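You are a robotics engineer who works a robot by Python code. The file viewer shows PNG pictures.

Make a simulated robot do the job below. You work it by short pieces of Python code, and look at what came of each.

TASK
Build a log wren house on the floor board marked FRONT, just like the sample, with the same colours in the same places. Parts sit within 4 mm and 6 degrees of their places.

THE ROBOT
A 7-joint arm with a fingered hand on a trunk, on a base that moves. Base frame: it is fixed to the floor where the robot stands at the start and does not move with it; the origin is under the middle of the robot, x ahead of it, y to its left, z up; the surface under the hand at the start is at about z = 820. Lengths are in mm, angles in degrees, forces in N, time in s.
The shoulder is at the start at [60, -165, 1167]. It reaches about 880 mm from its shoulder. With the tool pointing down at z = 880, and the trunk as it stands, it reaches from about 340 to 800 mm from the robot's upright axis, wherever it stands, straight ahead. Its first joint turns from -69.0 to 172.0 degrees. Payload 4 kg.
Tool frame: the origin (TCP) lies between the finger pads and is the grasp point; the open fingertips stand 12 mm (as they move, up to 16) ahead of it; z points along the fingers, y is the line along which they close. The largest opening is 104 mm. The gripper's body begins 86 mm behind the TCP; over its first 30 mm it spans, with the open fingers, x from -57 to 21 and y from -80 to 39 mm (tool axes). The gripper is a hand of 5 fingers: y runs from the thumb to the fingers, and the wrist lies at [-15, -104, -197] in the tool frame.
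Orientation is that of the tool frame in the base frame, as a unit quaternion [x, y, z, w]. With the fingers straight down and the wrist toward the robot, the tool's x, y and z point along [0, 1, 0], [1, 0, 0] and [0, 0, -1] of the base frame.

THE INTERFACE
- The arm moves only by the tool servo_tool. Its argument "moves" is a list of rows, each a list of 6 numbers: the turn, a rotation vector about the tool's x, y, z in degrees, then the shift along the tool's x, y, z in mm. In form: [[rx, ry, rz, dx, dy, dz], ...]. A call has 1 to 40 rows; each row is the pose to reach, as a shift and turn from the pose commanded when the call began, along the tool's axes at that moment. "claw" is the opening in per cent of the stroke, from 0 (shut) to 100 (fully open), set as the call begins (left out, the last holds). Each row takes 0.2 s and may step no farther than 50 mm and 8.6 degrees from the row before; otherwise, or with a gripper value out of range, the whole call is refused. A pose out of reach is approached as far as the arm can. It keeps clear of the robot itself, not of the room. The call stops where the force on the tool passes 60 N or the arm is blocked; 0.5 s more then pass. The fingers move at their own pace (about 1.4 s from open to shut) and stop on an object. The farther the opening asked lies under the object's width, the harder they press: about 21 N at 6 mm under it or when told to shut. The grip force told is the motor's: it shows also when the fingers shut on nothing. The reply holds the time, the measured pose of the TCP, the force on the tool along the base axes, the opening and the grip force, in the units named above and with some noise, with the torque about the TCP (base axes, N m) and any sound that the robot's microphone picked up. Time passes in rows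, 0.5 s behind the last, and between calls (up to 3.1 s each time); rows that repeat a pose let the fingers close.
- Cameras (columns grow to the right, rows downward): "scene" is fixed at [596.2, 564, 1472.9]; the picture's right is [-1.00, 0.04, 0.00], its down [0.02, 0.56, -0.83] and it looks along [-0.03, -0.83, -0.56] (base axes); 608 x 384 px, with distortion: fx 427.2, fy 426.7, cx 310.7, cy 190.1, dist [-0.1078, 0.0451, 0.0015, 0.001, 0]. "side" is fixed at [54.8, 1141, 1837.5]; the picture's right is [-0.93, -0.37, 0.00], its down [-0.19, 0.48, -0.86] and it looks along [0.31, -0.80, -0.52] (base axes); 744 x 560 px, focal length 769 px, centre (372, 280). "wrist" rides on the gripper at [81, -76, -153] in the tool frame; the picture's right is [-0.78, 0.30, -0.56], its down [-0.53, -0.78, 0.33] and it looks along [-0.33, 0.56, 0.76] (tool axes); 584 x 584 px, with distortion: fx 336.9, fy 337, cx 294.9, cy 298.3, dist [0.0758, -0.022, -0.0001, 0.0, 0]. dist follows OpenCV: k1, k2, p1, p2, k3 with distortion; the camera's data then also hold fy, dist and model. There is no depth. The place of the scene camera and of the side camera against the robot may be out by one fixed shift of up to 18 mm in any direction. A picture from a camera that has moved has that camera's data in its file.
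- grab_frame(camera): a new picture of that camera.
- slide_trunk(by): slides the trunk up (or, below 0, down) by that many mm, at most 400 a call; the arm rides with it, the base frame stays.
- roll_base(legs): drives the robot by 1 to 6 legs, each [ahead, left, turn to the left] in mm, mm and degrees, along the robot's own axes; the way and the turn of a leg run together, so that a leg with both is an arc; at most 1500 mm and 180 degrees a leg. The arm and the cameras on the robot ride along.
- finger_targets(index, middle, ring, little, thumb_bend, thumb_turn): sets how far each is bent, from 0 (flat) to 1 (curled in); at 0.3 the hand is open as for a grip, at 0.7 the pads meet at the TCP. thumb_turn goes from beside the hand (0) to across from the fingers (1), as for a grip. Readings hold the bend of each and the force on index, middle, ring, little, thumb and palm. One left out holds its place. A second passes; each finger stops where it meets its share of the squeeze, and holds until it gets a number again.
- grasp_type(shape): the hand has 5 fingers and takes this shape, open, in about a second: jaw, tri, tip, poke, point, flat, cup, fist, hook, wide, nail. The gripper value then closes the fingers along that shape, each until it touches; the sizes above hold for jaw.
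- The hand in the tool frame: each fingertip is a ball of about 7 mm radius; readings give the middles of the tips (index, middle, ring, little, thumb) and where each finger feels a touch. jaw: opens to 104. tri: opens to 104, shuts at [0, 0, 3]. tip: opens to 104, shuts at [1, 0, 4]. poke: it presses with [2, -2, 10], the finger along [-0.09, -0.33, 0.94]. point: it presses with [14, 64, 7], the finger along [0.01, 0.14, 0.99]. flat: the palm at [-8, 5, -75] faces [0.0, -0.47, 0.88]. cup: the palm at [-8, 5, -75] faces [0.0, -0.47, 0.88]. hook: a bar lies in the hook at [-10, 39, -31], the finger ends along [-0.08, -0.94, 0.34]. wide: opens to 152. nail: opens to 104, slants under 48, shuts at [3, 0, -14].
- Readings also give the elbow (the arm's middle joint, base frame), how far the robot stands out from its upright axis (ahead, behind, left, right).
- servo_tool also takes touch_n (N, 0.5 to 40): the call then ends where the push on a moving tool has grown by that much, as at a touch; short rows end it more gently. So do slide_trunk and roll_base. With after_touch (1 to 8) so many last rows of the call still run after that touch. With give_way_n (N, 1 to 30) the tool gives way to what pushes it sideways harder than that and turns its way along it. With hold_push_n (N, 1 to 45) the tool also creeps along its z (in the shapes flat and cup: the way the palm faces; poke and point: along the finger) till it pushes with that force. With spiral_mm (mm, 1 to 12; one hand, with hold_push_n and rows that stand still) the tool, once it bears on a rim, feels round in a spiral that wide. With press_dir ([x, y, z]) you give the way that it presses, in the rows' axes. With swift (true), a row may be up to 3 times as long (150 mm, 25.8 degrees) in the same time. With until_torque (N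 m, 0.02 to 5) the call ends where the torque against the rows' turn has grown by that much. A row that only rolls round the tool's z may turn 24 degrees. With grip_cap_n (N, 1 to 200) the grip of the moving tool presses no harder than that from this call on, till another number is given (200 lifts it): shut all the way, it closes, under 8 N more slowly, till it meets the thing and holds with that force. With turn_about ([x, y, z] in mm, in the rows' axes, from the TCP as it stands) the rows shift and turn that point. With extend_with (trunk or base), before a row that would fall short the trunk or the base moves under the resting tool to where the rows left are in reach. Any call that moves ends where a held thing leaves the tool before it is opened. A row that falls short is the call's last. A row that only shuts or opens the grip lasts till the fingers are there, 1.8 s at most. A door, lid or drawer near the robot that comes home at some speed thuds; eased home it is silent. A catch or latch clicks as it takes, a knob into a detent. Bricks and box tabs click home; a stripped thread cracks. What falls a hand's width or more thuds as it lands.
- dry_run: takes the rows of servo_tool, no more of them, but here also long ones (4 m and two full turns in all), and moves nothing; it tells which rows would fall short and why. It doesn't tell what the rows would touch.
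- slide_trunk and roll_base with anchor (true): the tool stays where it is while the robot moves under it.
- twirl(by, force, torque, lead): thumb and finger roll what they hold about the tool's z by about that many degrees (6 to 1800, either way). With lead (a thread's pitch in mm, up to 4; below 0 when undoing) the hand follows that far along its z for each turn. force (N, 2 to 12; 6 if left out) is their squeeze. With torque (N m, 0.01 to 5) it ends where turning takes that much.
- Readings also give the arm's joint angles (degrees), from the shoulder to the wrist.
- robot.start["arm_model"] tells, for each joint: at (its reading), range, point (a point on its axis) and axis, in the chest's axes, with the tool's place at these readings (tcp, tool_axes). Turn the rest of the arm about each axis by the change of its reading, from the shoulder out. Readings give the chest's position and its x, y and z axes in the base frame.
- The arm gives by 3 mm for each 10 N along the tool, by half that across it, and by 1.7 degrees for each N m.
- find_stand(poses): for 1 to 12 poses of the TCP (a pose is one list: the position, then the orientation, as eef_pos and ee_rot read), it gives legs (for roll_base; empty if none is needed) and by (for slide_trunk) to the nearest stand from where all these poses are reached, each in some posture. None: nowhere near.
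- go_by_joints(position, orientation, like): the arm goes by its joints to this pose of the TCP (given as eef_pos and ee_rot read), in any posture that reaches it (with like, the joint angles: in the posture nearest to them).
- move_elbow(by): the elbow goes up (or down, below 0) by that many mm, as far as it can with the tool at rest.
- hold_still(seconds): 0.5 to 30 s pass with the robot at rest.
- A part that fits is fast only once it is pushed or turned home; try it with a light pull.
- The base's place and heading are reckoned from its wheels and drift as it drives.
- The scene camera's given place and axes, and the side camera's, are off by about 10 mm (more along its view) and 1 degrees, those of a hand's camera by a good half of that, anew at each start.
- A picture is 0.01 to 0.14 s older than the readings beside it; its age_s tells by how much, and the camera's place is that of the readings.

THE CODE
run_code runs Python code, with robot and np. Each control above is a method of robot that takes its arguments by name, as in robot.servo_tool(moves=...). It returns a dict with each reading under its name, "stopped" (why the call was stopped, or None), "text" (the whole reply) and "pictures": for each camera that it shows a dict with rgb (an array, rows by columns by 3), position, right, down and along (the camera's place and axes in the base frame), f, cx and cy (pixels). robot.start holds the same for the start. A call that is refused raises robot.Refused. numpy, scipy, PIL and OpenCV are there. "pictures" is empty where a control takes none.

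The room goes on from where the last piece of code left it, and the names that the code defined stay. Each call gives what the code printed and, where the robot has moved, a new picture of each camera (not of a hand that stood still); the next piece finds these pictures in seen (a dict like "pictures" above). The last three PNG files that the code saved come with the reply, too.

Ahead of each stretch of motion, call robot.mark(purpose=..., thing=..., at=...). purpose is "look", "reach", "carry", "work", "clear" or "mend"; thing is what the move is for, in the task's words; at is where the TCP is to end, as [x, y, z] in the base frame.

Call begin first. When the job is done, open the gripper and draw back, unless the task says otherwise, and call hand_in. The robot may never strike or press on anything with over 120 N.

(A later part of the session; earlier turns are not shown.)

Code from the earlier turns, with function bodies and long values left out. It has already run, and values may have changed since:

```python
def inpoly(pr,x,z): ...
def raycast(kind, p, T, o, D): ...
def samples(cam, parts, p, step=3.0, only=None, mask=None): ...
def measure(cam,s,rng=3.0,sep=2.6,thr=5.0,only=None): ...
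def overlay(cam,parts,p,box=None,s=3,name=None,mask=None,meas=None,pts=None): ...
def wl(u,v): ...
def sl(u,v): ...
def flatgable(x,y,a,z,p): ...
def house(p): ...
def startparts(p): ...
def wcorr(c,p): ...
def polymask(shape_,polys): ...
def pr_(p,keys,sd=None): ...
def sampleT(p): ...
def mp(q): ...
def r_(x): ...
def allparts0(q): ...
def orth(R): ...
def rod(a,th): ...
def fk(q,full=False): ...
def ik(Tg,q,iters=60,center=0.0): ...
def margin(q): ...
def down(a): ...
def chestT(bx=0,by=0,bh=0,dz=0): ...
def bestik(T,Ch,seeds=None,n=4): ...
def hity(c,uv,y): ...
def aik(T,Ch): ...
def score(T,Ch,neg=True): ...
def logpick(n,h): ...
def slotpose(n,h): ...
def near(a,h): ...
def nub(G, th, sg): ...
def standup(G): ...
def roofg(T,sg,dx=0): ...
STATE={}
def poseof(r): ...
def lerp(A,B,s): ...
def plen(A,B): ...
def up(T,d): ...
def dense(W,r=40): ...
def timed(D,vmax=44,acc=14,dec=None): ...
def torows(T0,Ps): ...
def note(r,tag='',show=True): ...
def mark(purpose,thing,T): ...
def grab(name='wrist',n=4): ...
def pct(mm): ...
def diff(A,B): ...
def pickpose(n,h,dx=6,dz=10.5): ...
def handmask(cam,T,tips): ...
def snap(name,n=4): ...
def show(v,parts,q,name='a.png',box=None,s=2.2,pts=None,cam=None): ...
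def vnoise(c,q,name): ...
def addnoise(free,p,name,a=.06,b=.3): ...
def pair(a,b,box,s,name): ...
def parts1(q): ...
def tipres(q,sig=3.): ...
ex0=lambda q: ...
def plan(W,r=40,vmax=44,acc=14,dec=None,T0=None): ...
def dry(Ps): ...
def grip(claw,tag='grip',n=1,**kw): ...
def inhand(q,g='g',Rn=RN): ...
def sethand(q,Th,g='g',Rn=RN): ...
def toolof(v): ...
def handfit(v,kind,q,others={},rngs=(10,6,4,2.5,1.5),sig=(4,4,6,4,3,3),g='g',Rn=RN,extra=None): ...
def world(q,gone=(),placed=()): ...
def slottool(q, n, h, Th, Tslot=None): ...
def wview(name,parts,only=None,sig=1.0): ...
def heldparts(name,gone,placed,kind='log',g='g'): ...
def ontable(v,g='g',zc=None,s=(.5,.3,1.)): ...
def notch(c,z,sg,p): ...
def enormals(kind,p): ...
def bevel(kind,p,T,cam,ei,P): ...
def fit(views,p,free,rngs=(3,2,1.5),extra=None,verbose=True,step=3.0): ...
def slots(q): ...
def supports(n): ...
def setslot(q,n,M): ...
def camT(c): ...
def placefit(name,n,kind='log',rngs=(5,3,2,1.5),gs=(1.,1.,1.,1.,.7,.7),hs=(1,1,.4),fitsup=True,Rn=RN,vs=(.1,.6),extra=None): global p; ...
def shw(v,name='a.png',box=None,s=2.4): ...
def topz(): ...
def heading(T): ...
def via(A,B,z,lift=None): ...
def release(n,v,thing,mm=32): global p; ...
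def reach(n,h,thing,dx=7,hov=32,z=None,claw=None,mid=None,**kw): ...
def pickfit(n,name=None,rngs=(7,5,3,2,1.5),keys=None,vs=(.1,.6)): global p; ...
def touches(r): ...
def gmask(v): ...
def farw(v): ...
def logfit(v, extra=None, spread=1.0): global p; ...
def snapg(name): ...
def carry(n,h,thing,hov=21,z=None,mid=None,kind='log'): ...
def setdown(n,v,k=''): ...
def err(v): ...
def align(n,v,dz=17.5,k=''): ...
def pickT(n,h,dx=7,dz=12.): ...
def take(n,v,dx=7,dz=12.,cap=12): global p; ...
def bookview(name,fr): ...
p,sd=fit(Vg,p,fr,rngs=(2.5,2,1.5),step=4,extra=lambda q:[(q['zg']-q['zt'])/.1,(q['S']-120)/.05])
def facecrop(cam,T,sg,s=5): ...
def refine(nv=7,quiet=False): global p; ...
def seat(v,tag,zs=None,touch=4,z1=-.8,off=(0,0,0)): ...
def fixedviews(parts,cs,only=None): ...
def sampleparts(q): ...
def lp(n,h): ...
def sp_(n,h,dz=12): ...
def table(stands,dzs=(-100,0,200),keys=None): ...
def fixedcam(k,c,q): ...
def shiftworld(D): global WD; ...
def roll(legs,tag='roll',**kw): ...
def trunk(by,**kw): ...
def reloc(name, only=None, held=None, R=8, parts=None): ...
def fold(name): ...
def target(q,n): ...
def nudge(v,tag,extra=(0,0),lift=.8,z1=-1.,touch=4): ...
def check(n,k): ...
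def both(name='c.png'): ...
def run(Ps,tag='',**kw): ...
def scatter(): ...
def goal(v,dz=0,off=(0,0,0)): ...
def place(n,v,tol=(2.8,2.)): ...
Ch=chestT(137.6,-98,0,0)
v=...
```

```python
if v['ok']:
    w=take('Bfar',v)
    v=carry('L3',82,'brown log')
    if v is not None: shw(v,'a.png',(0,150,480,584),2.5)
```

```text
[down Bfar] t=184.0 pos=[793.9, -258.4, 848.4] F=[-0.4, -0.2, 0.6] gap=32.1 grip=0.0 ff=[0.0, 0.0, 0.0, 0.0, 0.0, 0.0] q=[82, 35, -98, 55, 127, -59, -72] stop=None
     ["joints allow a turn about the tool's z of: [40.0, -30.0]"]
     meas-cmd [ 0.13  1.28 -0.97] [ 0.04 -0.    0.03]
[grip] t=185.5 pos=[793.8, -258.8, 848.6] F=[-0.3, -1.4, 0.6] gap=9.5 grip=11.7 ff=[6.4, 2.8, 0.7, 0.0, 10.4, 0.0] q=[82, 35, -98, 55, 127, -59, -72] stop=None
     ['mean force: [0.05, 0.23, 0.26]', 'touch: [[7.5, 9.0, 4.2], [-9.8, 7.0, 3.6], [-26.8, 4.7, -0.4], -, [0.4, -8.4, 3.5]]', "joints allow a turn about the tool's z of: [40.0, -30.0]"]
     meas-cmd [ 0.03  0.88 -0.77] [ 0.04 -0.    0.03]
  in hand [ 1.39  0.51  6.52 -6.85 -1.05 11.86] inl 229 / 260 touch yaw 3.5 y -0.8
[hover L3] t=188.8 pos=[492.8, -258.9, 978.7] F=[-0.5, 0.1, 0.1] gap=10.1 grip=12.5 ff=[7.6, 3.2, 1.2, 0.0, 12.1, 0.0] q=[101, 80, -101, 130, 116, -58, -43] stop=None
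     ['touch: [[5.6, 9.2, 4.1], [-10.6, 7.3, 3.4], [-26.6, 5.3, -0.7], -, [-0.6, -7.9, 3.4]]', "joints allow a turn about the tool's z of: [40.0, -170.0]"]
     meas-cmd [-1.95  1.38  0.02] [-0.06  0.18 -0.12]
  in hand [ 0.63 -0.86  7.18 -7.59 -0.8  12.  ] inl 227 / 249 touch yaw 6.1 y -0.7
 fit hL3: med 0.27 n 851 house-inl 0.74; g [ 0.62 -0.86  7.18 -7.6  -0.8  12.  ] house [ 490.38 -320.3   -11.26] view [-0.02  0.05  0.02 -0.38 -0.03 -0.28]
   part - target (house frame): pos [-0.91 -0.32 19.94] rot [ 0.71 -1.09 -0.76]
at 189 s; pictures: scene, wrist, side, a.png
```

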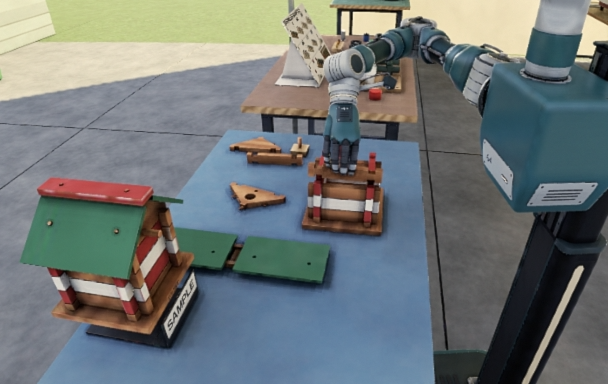

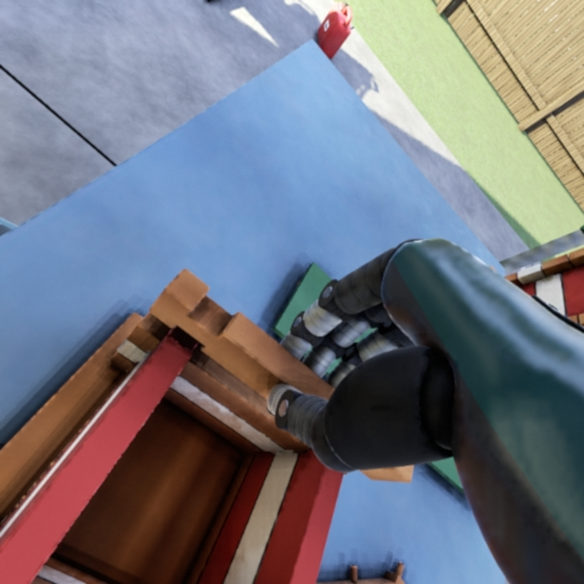

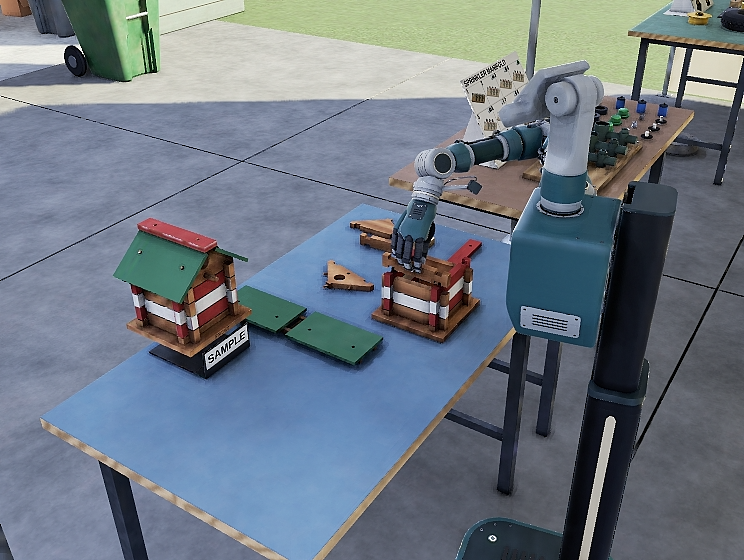

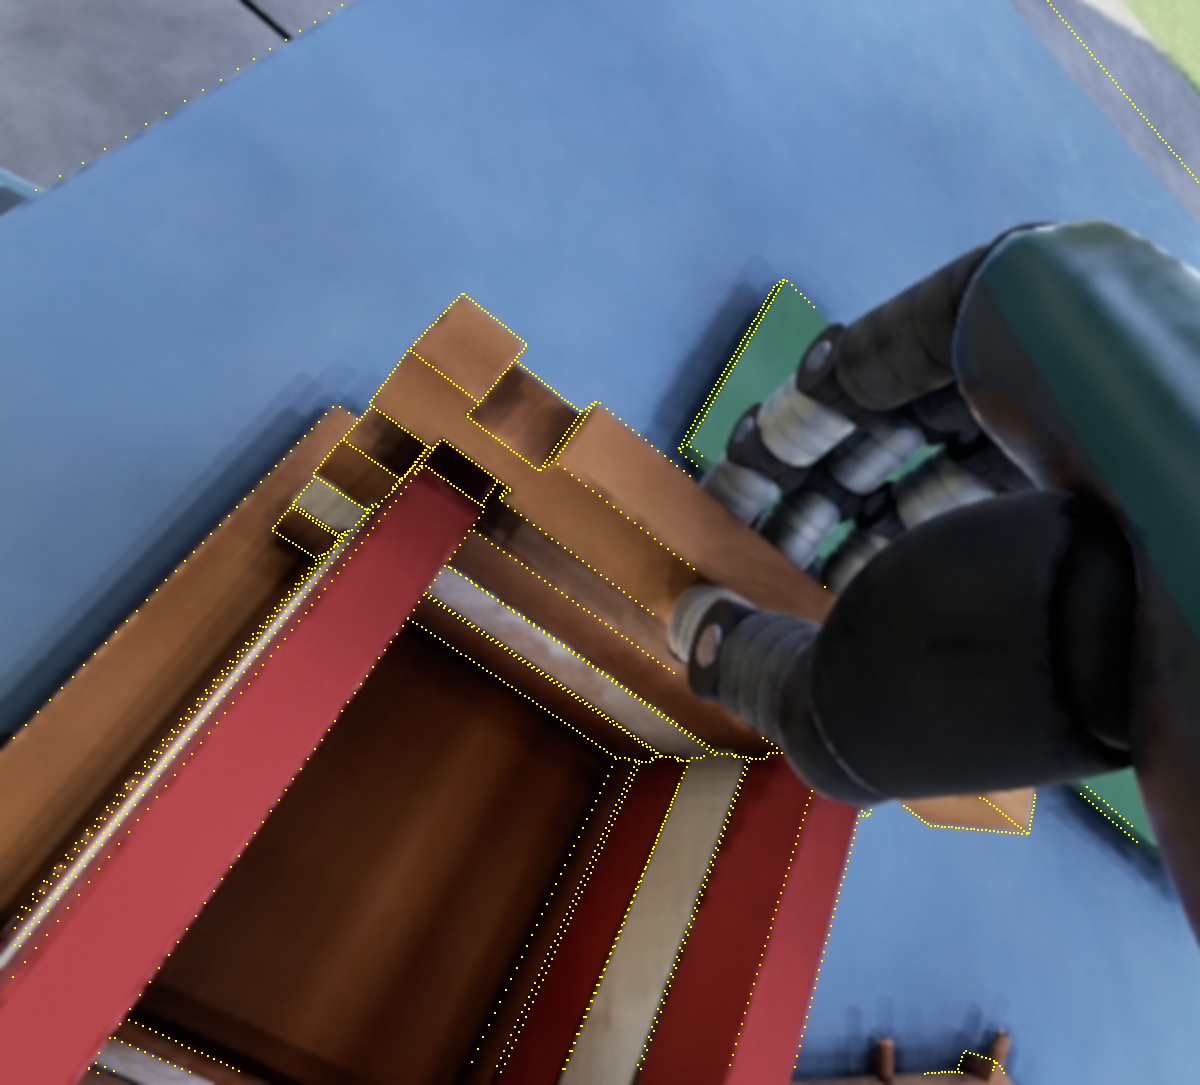

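```python
v=place('L3',v); shw(v,'a.png',(0,200,480,584),2.2)
if v['seated']:
    release('L3',v,'brown log',32)
    v=reach('Bmid',81,'brown log')
    if v is not None: shw(v,'b.png',None,2.0)
```

```text
[seat L3] t=190.7 pos=[494.2, -259.6, 966.1] F=[0.0, -0.4, 0.7] gap=9.7 grip=11.7 ff=[6.9, 3.1, 1.7, 0.1, 11.4, 0.0] q=[99, 79, -101, 129, 115, -58, -44] stop=stopped in row 7: the force on the tool changed by as much as was asked; the commanded pose now lies on the row's line, as far along as the tool got
     ['touch: [[5.6, 8.0, 4.3], [-10.0, 7.1, 4.8], [-27.4, 5.1, 0.0], -, [-0.5, -8.9, 2.7]]', "joints allow a turn about the tool's z of: [40.0, -170.0]", "stopped in row 7: the force on the tool changed by as much as was asked; the commanded pose now lies on the row's line, as far along as the tool got"]
 fit sL3: med 0.23 n 751 house-inl 0.80; g [ 0.53 -1.11  5.09 -7.98 -0.81 11.9 ] house [ 490.55 -320.37  -11.23] view [-0.    0.02  0.01 -0.65  0.41 -0.52]
   part - target (house frame): pos [ 0.06 -0.01  7.  ] rot [ 0.26 -0.12  2.01]
NOT SEATED
at 191 s; pictures: scene, wrist, side, a.png
```

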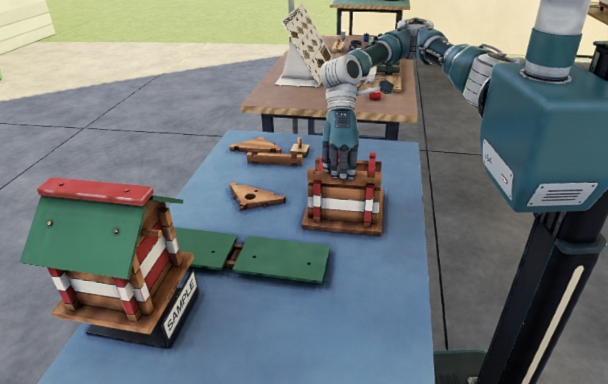

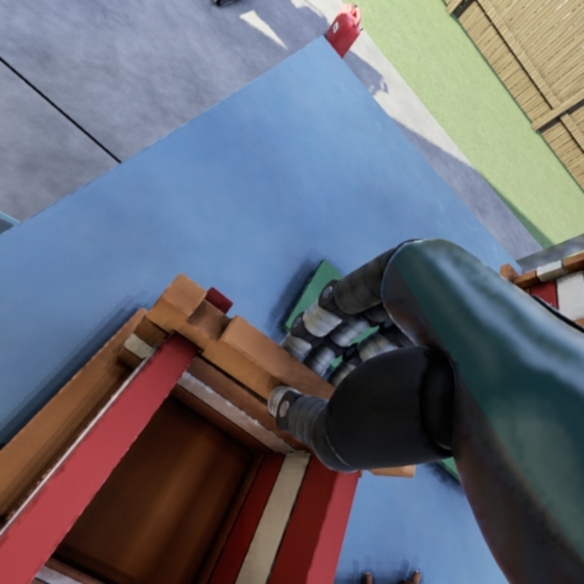

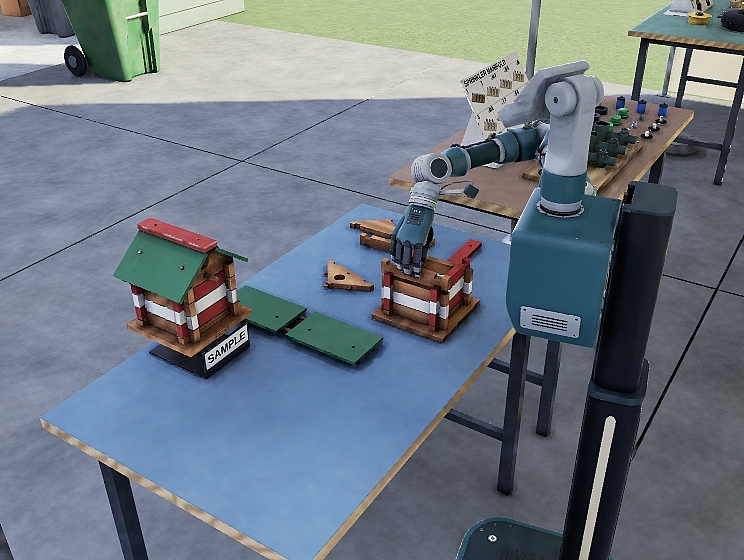

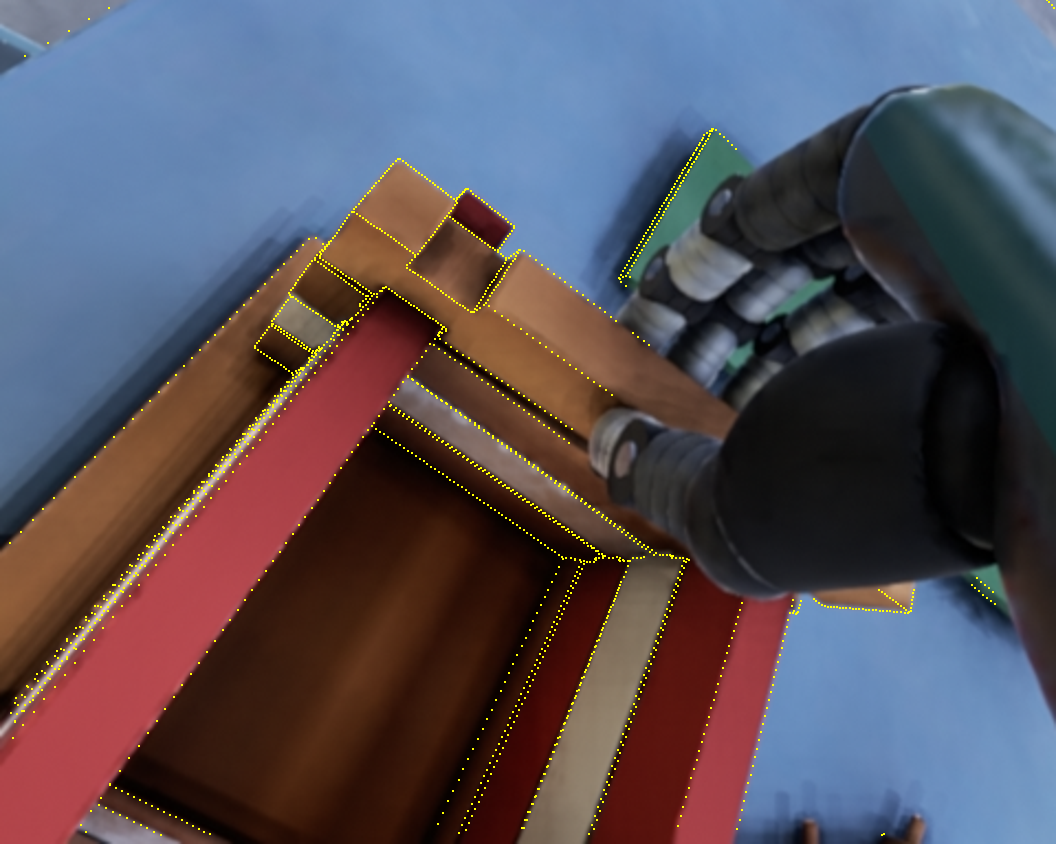

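```python
mark('mend','brown log',goal(v,0)); nudge(v,'nudge L3'); v=check('L3','b'); shw(v,'a.png',(0,200,480,584),2.2)
```

```text
[nudge L3] t=192.3 pos=[494.8, -259.5, 957.9] F=[-1.5, -0.4, 0.9] gap=9.7 grip=12.0 ff=[6.8, 3.0, 1.6, 0.0, 11.8, 0.0] q=[98, 79, -102, 130, 113, -56, -42] stop=None
     ['touch: [[6.3, 8.1, 3.9], [-9.4, 5.5, 3.9], [-27.6, 5.2, -0.1], -, [-1.1, -8.7, 2.8]]', "joints allow a turn about the tool's z of: [40.0, -170.0]"]
     meas-cmd [ 0.58 -0.2  -0.2 ] [ 0.08 -0.33 -0.05]
 fit sL3b: med 0.28 n 779 house-inl 0.73; g [ 0.16 -0.92  5.14 -7.84 -0.92 11.55] house [ 490.55 -320.47  -11.26] view [-0.01 -0.03  0.04  0.    0.31  0.47]
   part - target (house frame): pos [-0.02 -0.1  -0.57] rot [ 0.77 -0.25  0.03]
SEATED
at 192 s; pictures: scene, wrist, side, a.png
```

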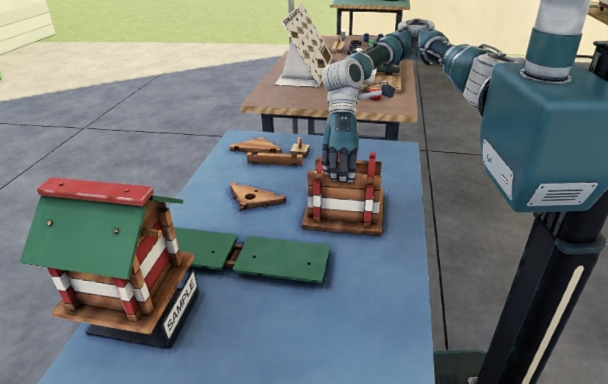

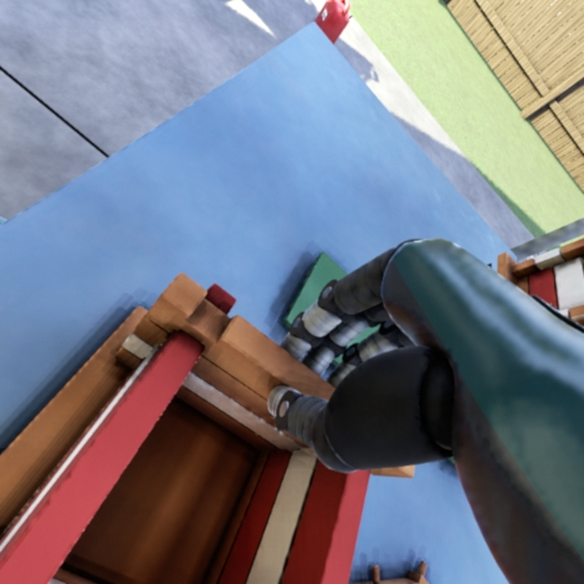

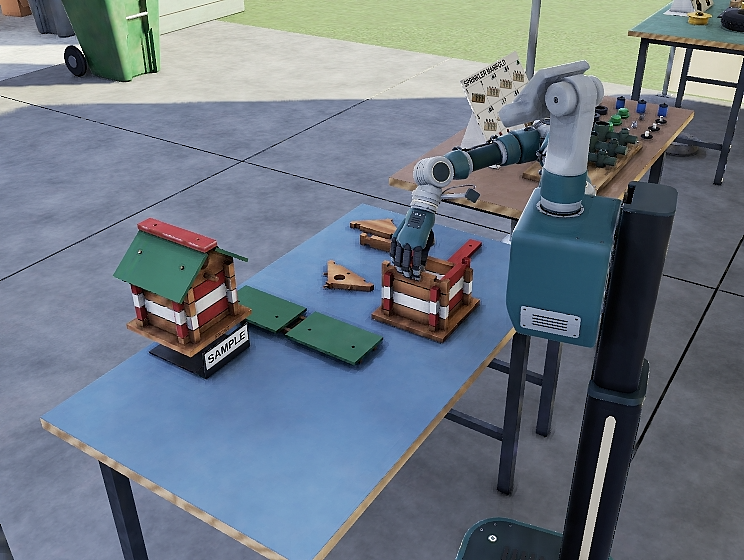

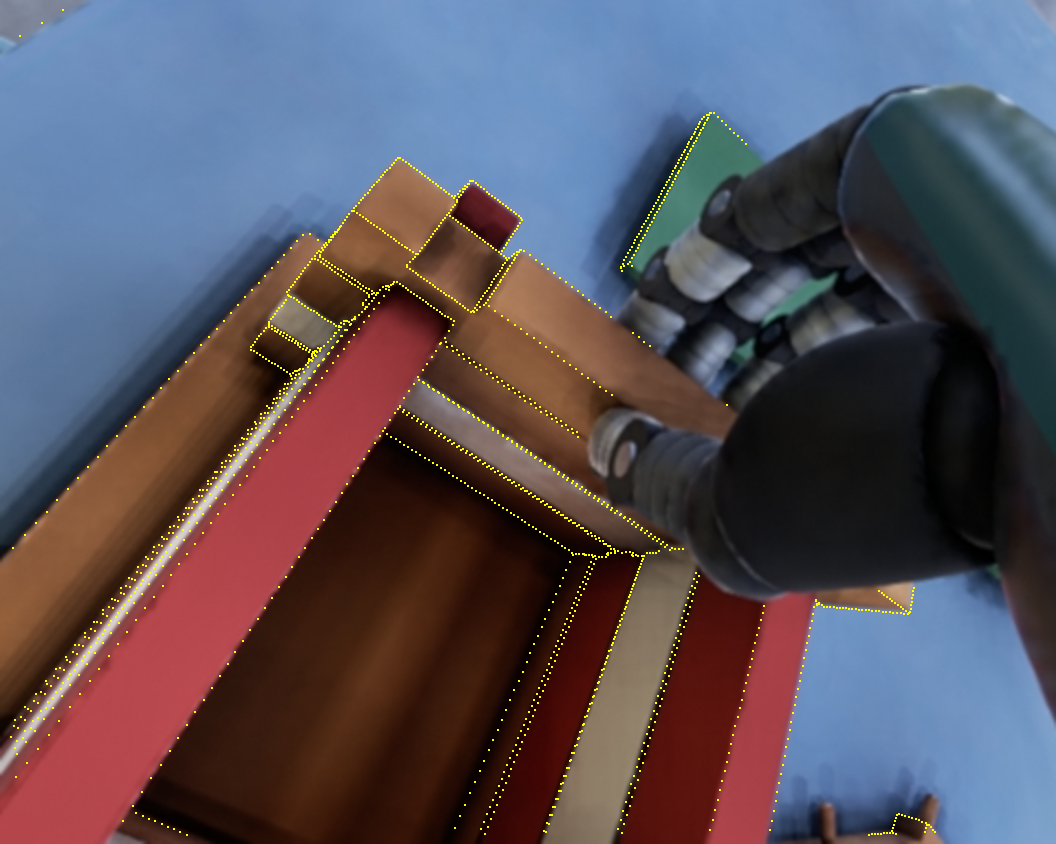

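```python
release('L3',v,'brown log',32)
v=reach('Bmid',81,'brown log')
if v is not None: shw(v,'b.png',None,2.0)
```

```text
[open] t=193.6 pos=[494.7, -259.3, 957.5] F=[0.7, 0.3, -0.1] gap=30.4 grip=0.1 ff=[0.1, 0.0, 0.0, 0.1, 0.0, 0.0] q=[98, 79, -102, 130, 113, -56, -42] stop=None
     ['mean force: [-0.2, 0.08, 0.34]', "joints allow a turn about the tool's z of: [40.0, -170.0]"]
     meas-cmd [ 0.48  0.   -0.6 ] [ 0.08 -0.33  0.06]
[hover Bmid] t=197.3 pos=[673.9, -565.9, 880.1] F=[1.1, -0.3, -0.2] gap=30.3 grip=0.0 ff=[0.0, 0.0, 0.0, 0.0, 0.0, 0.0] q=[83, 59, -99, 41, 135, -88, -108] stop=None
     ["joints allow a turn about the tool's z of: [270.0, -20.0]"]
     meas-cmd [ 2.28  0.29 -0.31] [-0.01 -0.11 -0.06]
 fit hBmid: med 0.23; Bmid moved by [-0.85  0.44 -0.08] inliers 204 / 221 house [ 489.94 -320.24  -11.25] view [ 0.01 -0.03  0.02 -1.62  0.16  1.22]
at 197 s; pictures: scene, wrist, side, b.png
```

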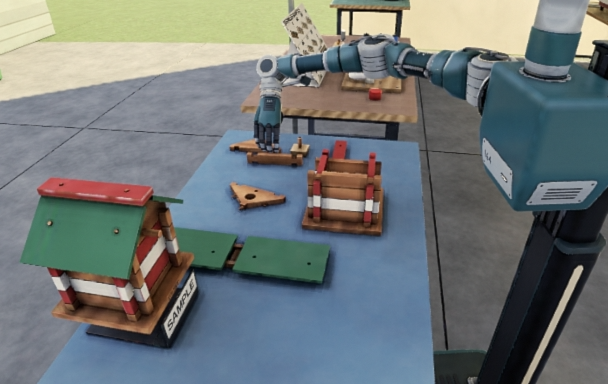

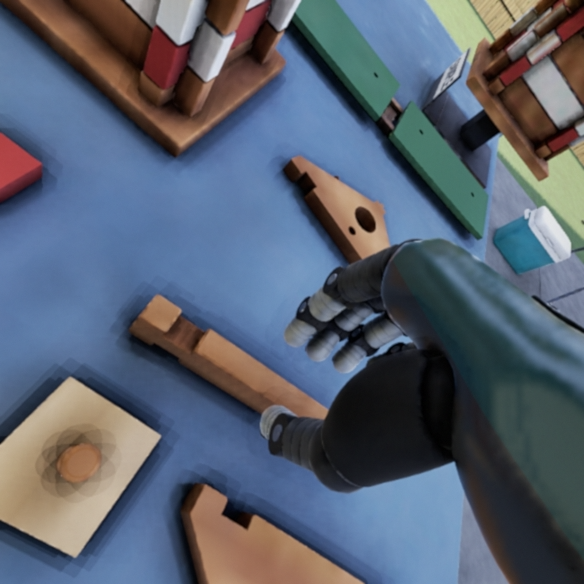

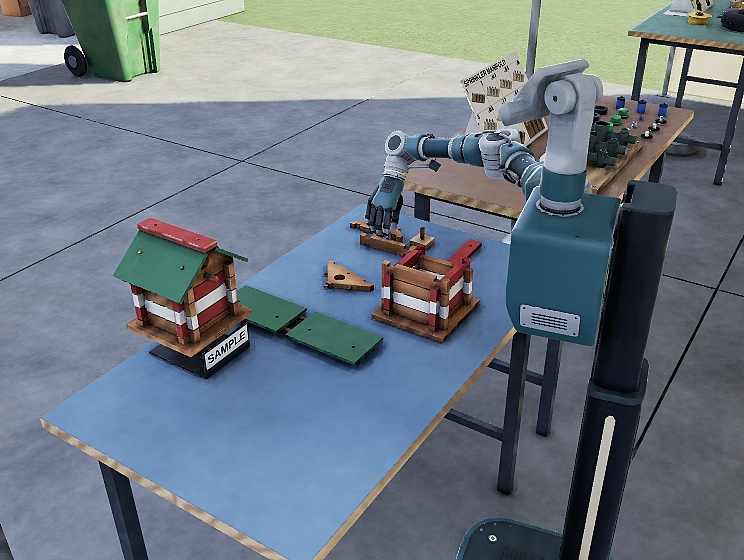

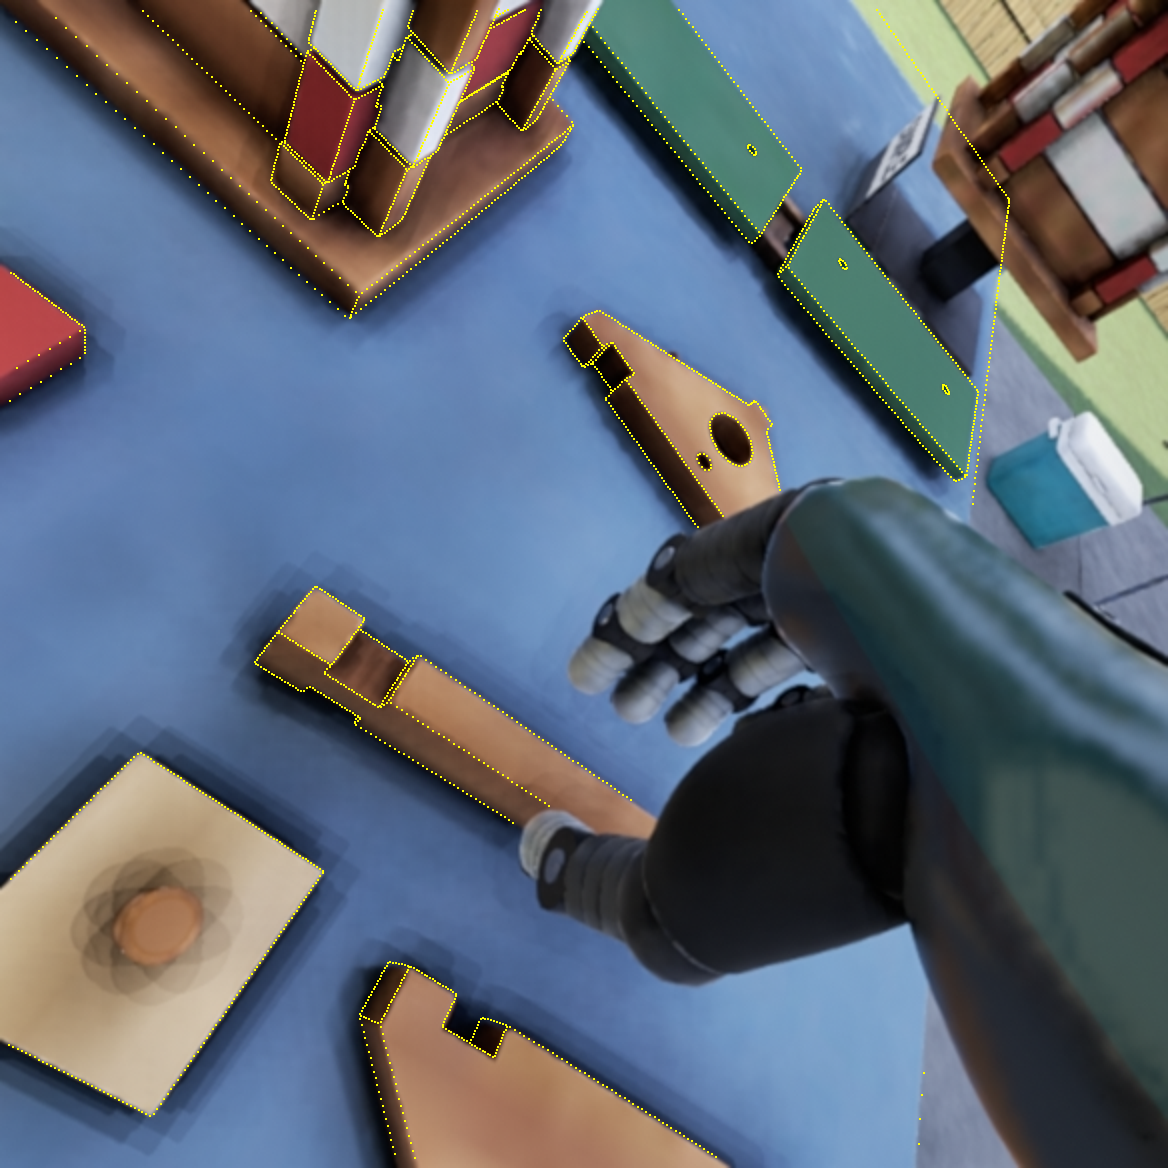

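```python
if v['ok']:
    w=take('Bmid',v)
    v=carry('Rt3',82,'brown log')
    if v is not None: shw(v,'a.png',(0,150,480,584),2.5)
```

```text
[down Bmid] t=198.6 pos=[670.9, -564.3, 846.9] F=[-0.1, 0.3, 0.5] gap=30.3 grip=0.1 ff=[0.1, 0.1, 0.0, 0.0, 0.0, 0.0] q=[78, 58, -97, 39, 135, -86, -111] stop=None
     ["joints allow a turn about the tool's z of: [70.0, -20.0]"]
     meas-cmd [ 0.47  0.77 -1.42] [ 0.08 -0.15 -0.02]
[grip] t=200.2 pos=[670.9, -564.3, 846.9] F=[0.2, 0.8, 0.1] gap=9.8 grip=12.3 ff=[8.2, 2.5, 1.8, 0.0, 12.5, 0.1] q=[78, 58, -97, 39, 135, -86, -111] stop=None
     ['mean force: [-0.13, 0.07, 0.18]', 'touch: [[6.7, 10.4, 4.5], [-10.5, 6.8, 3.0], [-26.2, 4.6, 0.2], -, [-0.2, -6.7, 2.7]]', "joints allow a turn about the tool's z of: [70.0, -20.0]"]
     meas-cmd [ 0.47  0.77 -1.42] [ 0.08 -0.15 -0.02]
  in hand [ 1.06  0.13  8.18 -7.15 -0.29 10.82] inl 226 / 265 touch yaw 7.6 y 0.6
[hover Rt3] t=204.0 pos=[471.8, -379.7, 978.8] F=[-0.1, 0.3, 0.1] gap=9.6 grip=12.0 ff=[7.6, 2.8, 2.5, 0.1, 12.9, 0.0] q=[93, 96, -92, 122, 124, -74, -66] stop=None
     ['touch: [[6.0, 8.4, 4.1], [-11.4, 6.7, 4.1], [-27.3, 5.0, -0.1], -, [-0.6, -8.2, 2.6]]', "joints allow a turn about the tool's z of: [60.0, -150.0]"]
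     meas-cmd [ 0.47 -0.78  1.  ] [-0.02 -0.22  0.06]
  in hand [ 1.31  0.75  6.92 -7.84 -0.36 11.06] inl 221 / 260 touch yaw 8.8 y -0.2
 fit hRt3: med 0.26 n 1255 house-inl 0.78; g [ 1.32  0.75  6.92 -7.86 -0.36 11.08] house [ 490.07 -320.38  -11.18] view [-0.07  0.09  0.07 -0.48  1.04  1.1 ]
   part - target (house frame): pos [ 0.84 -1.75 20.87] rot [-0.37  0.55  1.29]
at 204 s; pictures: scene, wrist, side, a.png
```

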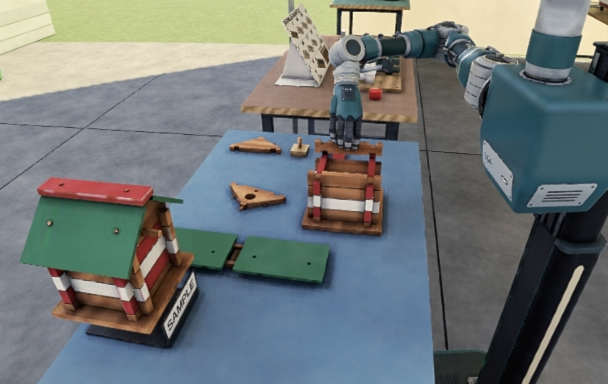

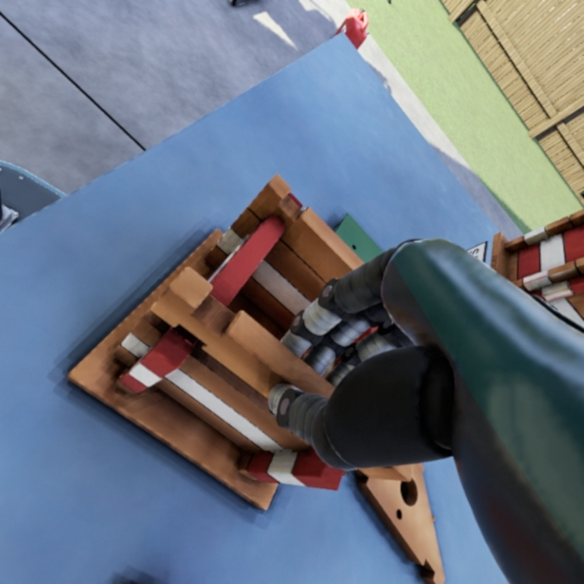

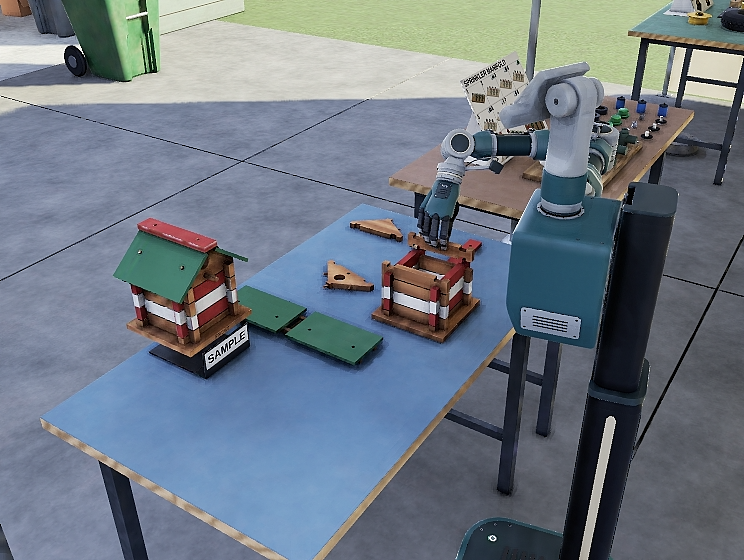

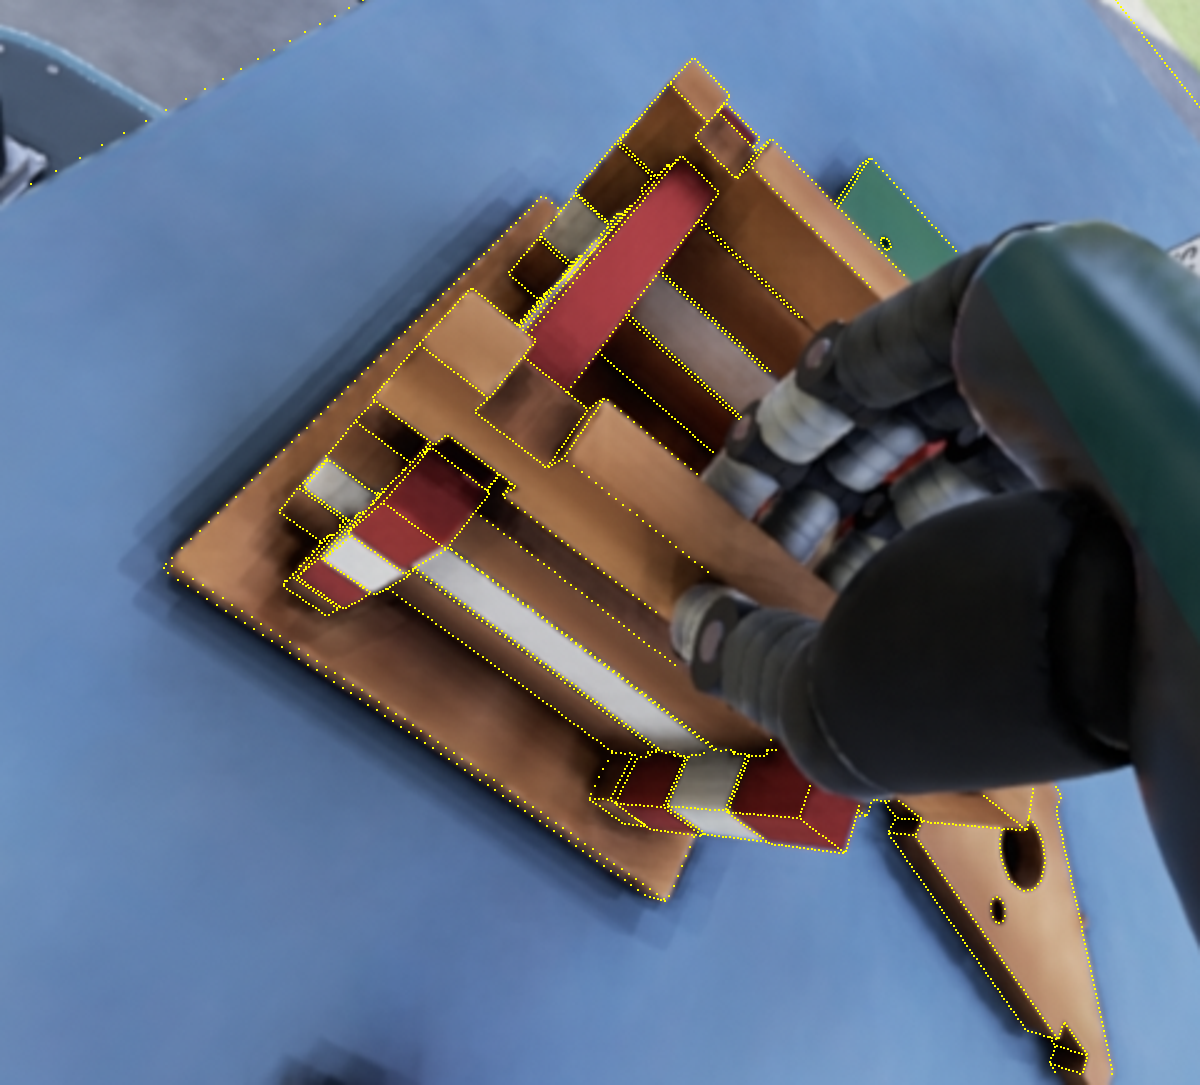

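```python
v=place('Rt3',v); shw(v,'a.png',(0,150,480,584),2.2)
```

```text
[seat Rt3] t=205.7 pos=[471.2, -377.5, 956.9] F=[-0.3, 0.3, 2.6] gap=9.7 grip=11.6 ff=[7.7, 2.8, 2.2, 0.0, 13.4, 0.0] q=[91, 96, -93, 122, 122, -69, -67] stop=None
     ['touch: [[6.0, 9.3, 4.2], [-10.1, 6.8, 3.8], [-27.0, 4.8, -0.2], -, [-0.7, -7.5, 3.0]]', "joints allow a turn about the tool's z of: [60.0, -150.0]"]
     meas-cmd [ 0.73 -0.06  0.84] [-0.17  0.05  0.43]
 fit sRt3: med 0.24 n 1245 house-inl 0.79; g [ 1.3   0.86  6.85 -7.83 -0.44 10.9 ] house [ 490.22 -320.23  -11.16] view [-0.08  0.03  0.07 -0.37 -0.03  0.87]
   part - target (house frame): pos [-0.09 -0.16  0.15] rot [-0.17  0.22  0.11]
SEATED
at 206 s; pictures: scene, wrist, side, a.png
```

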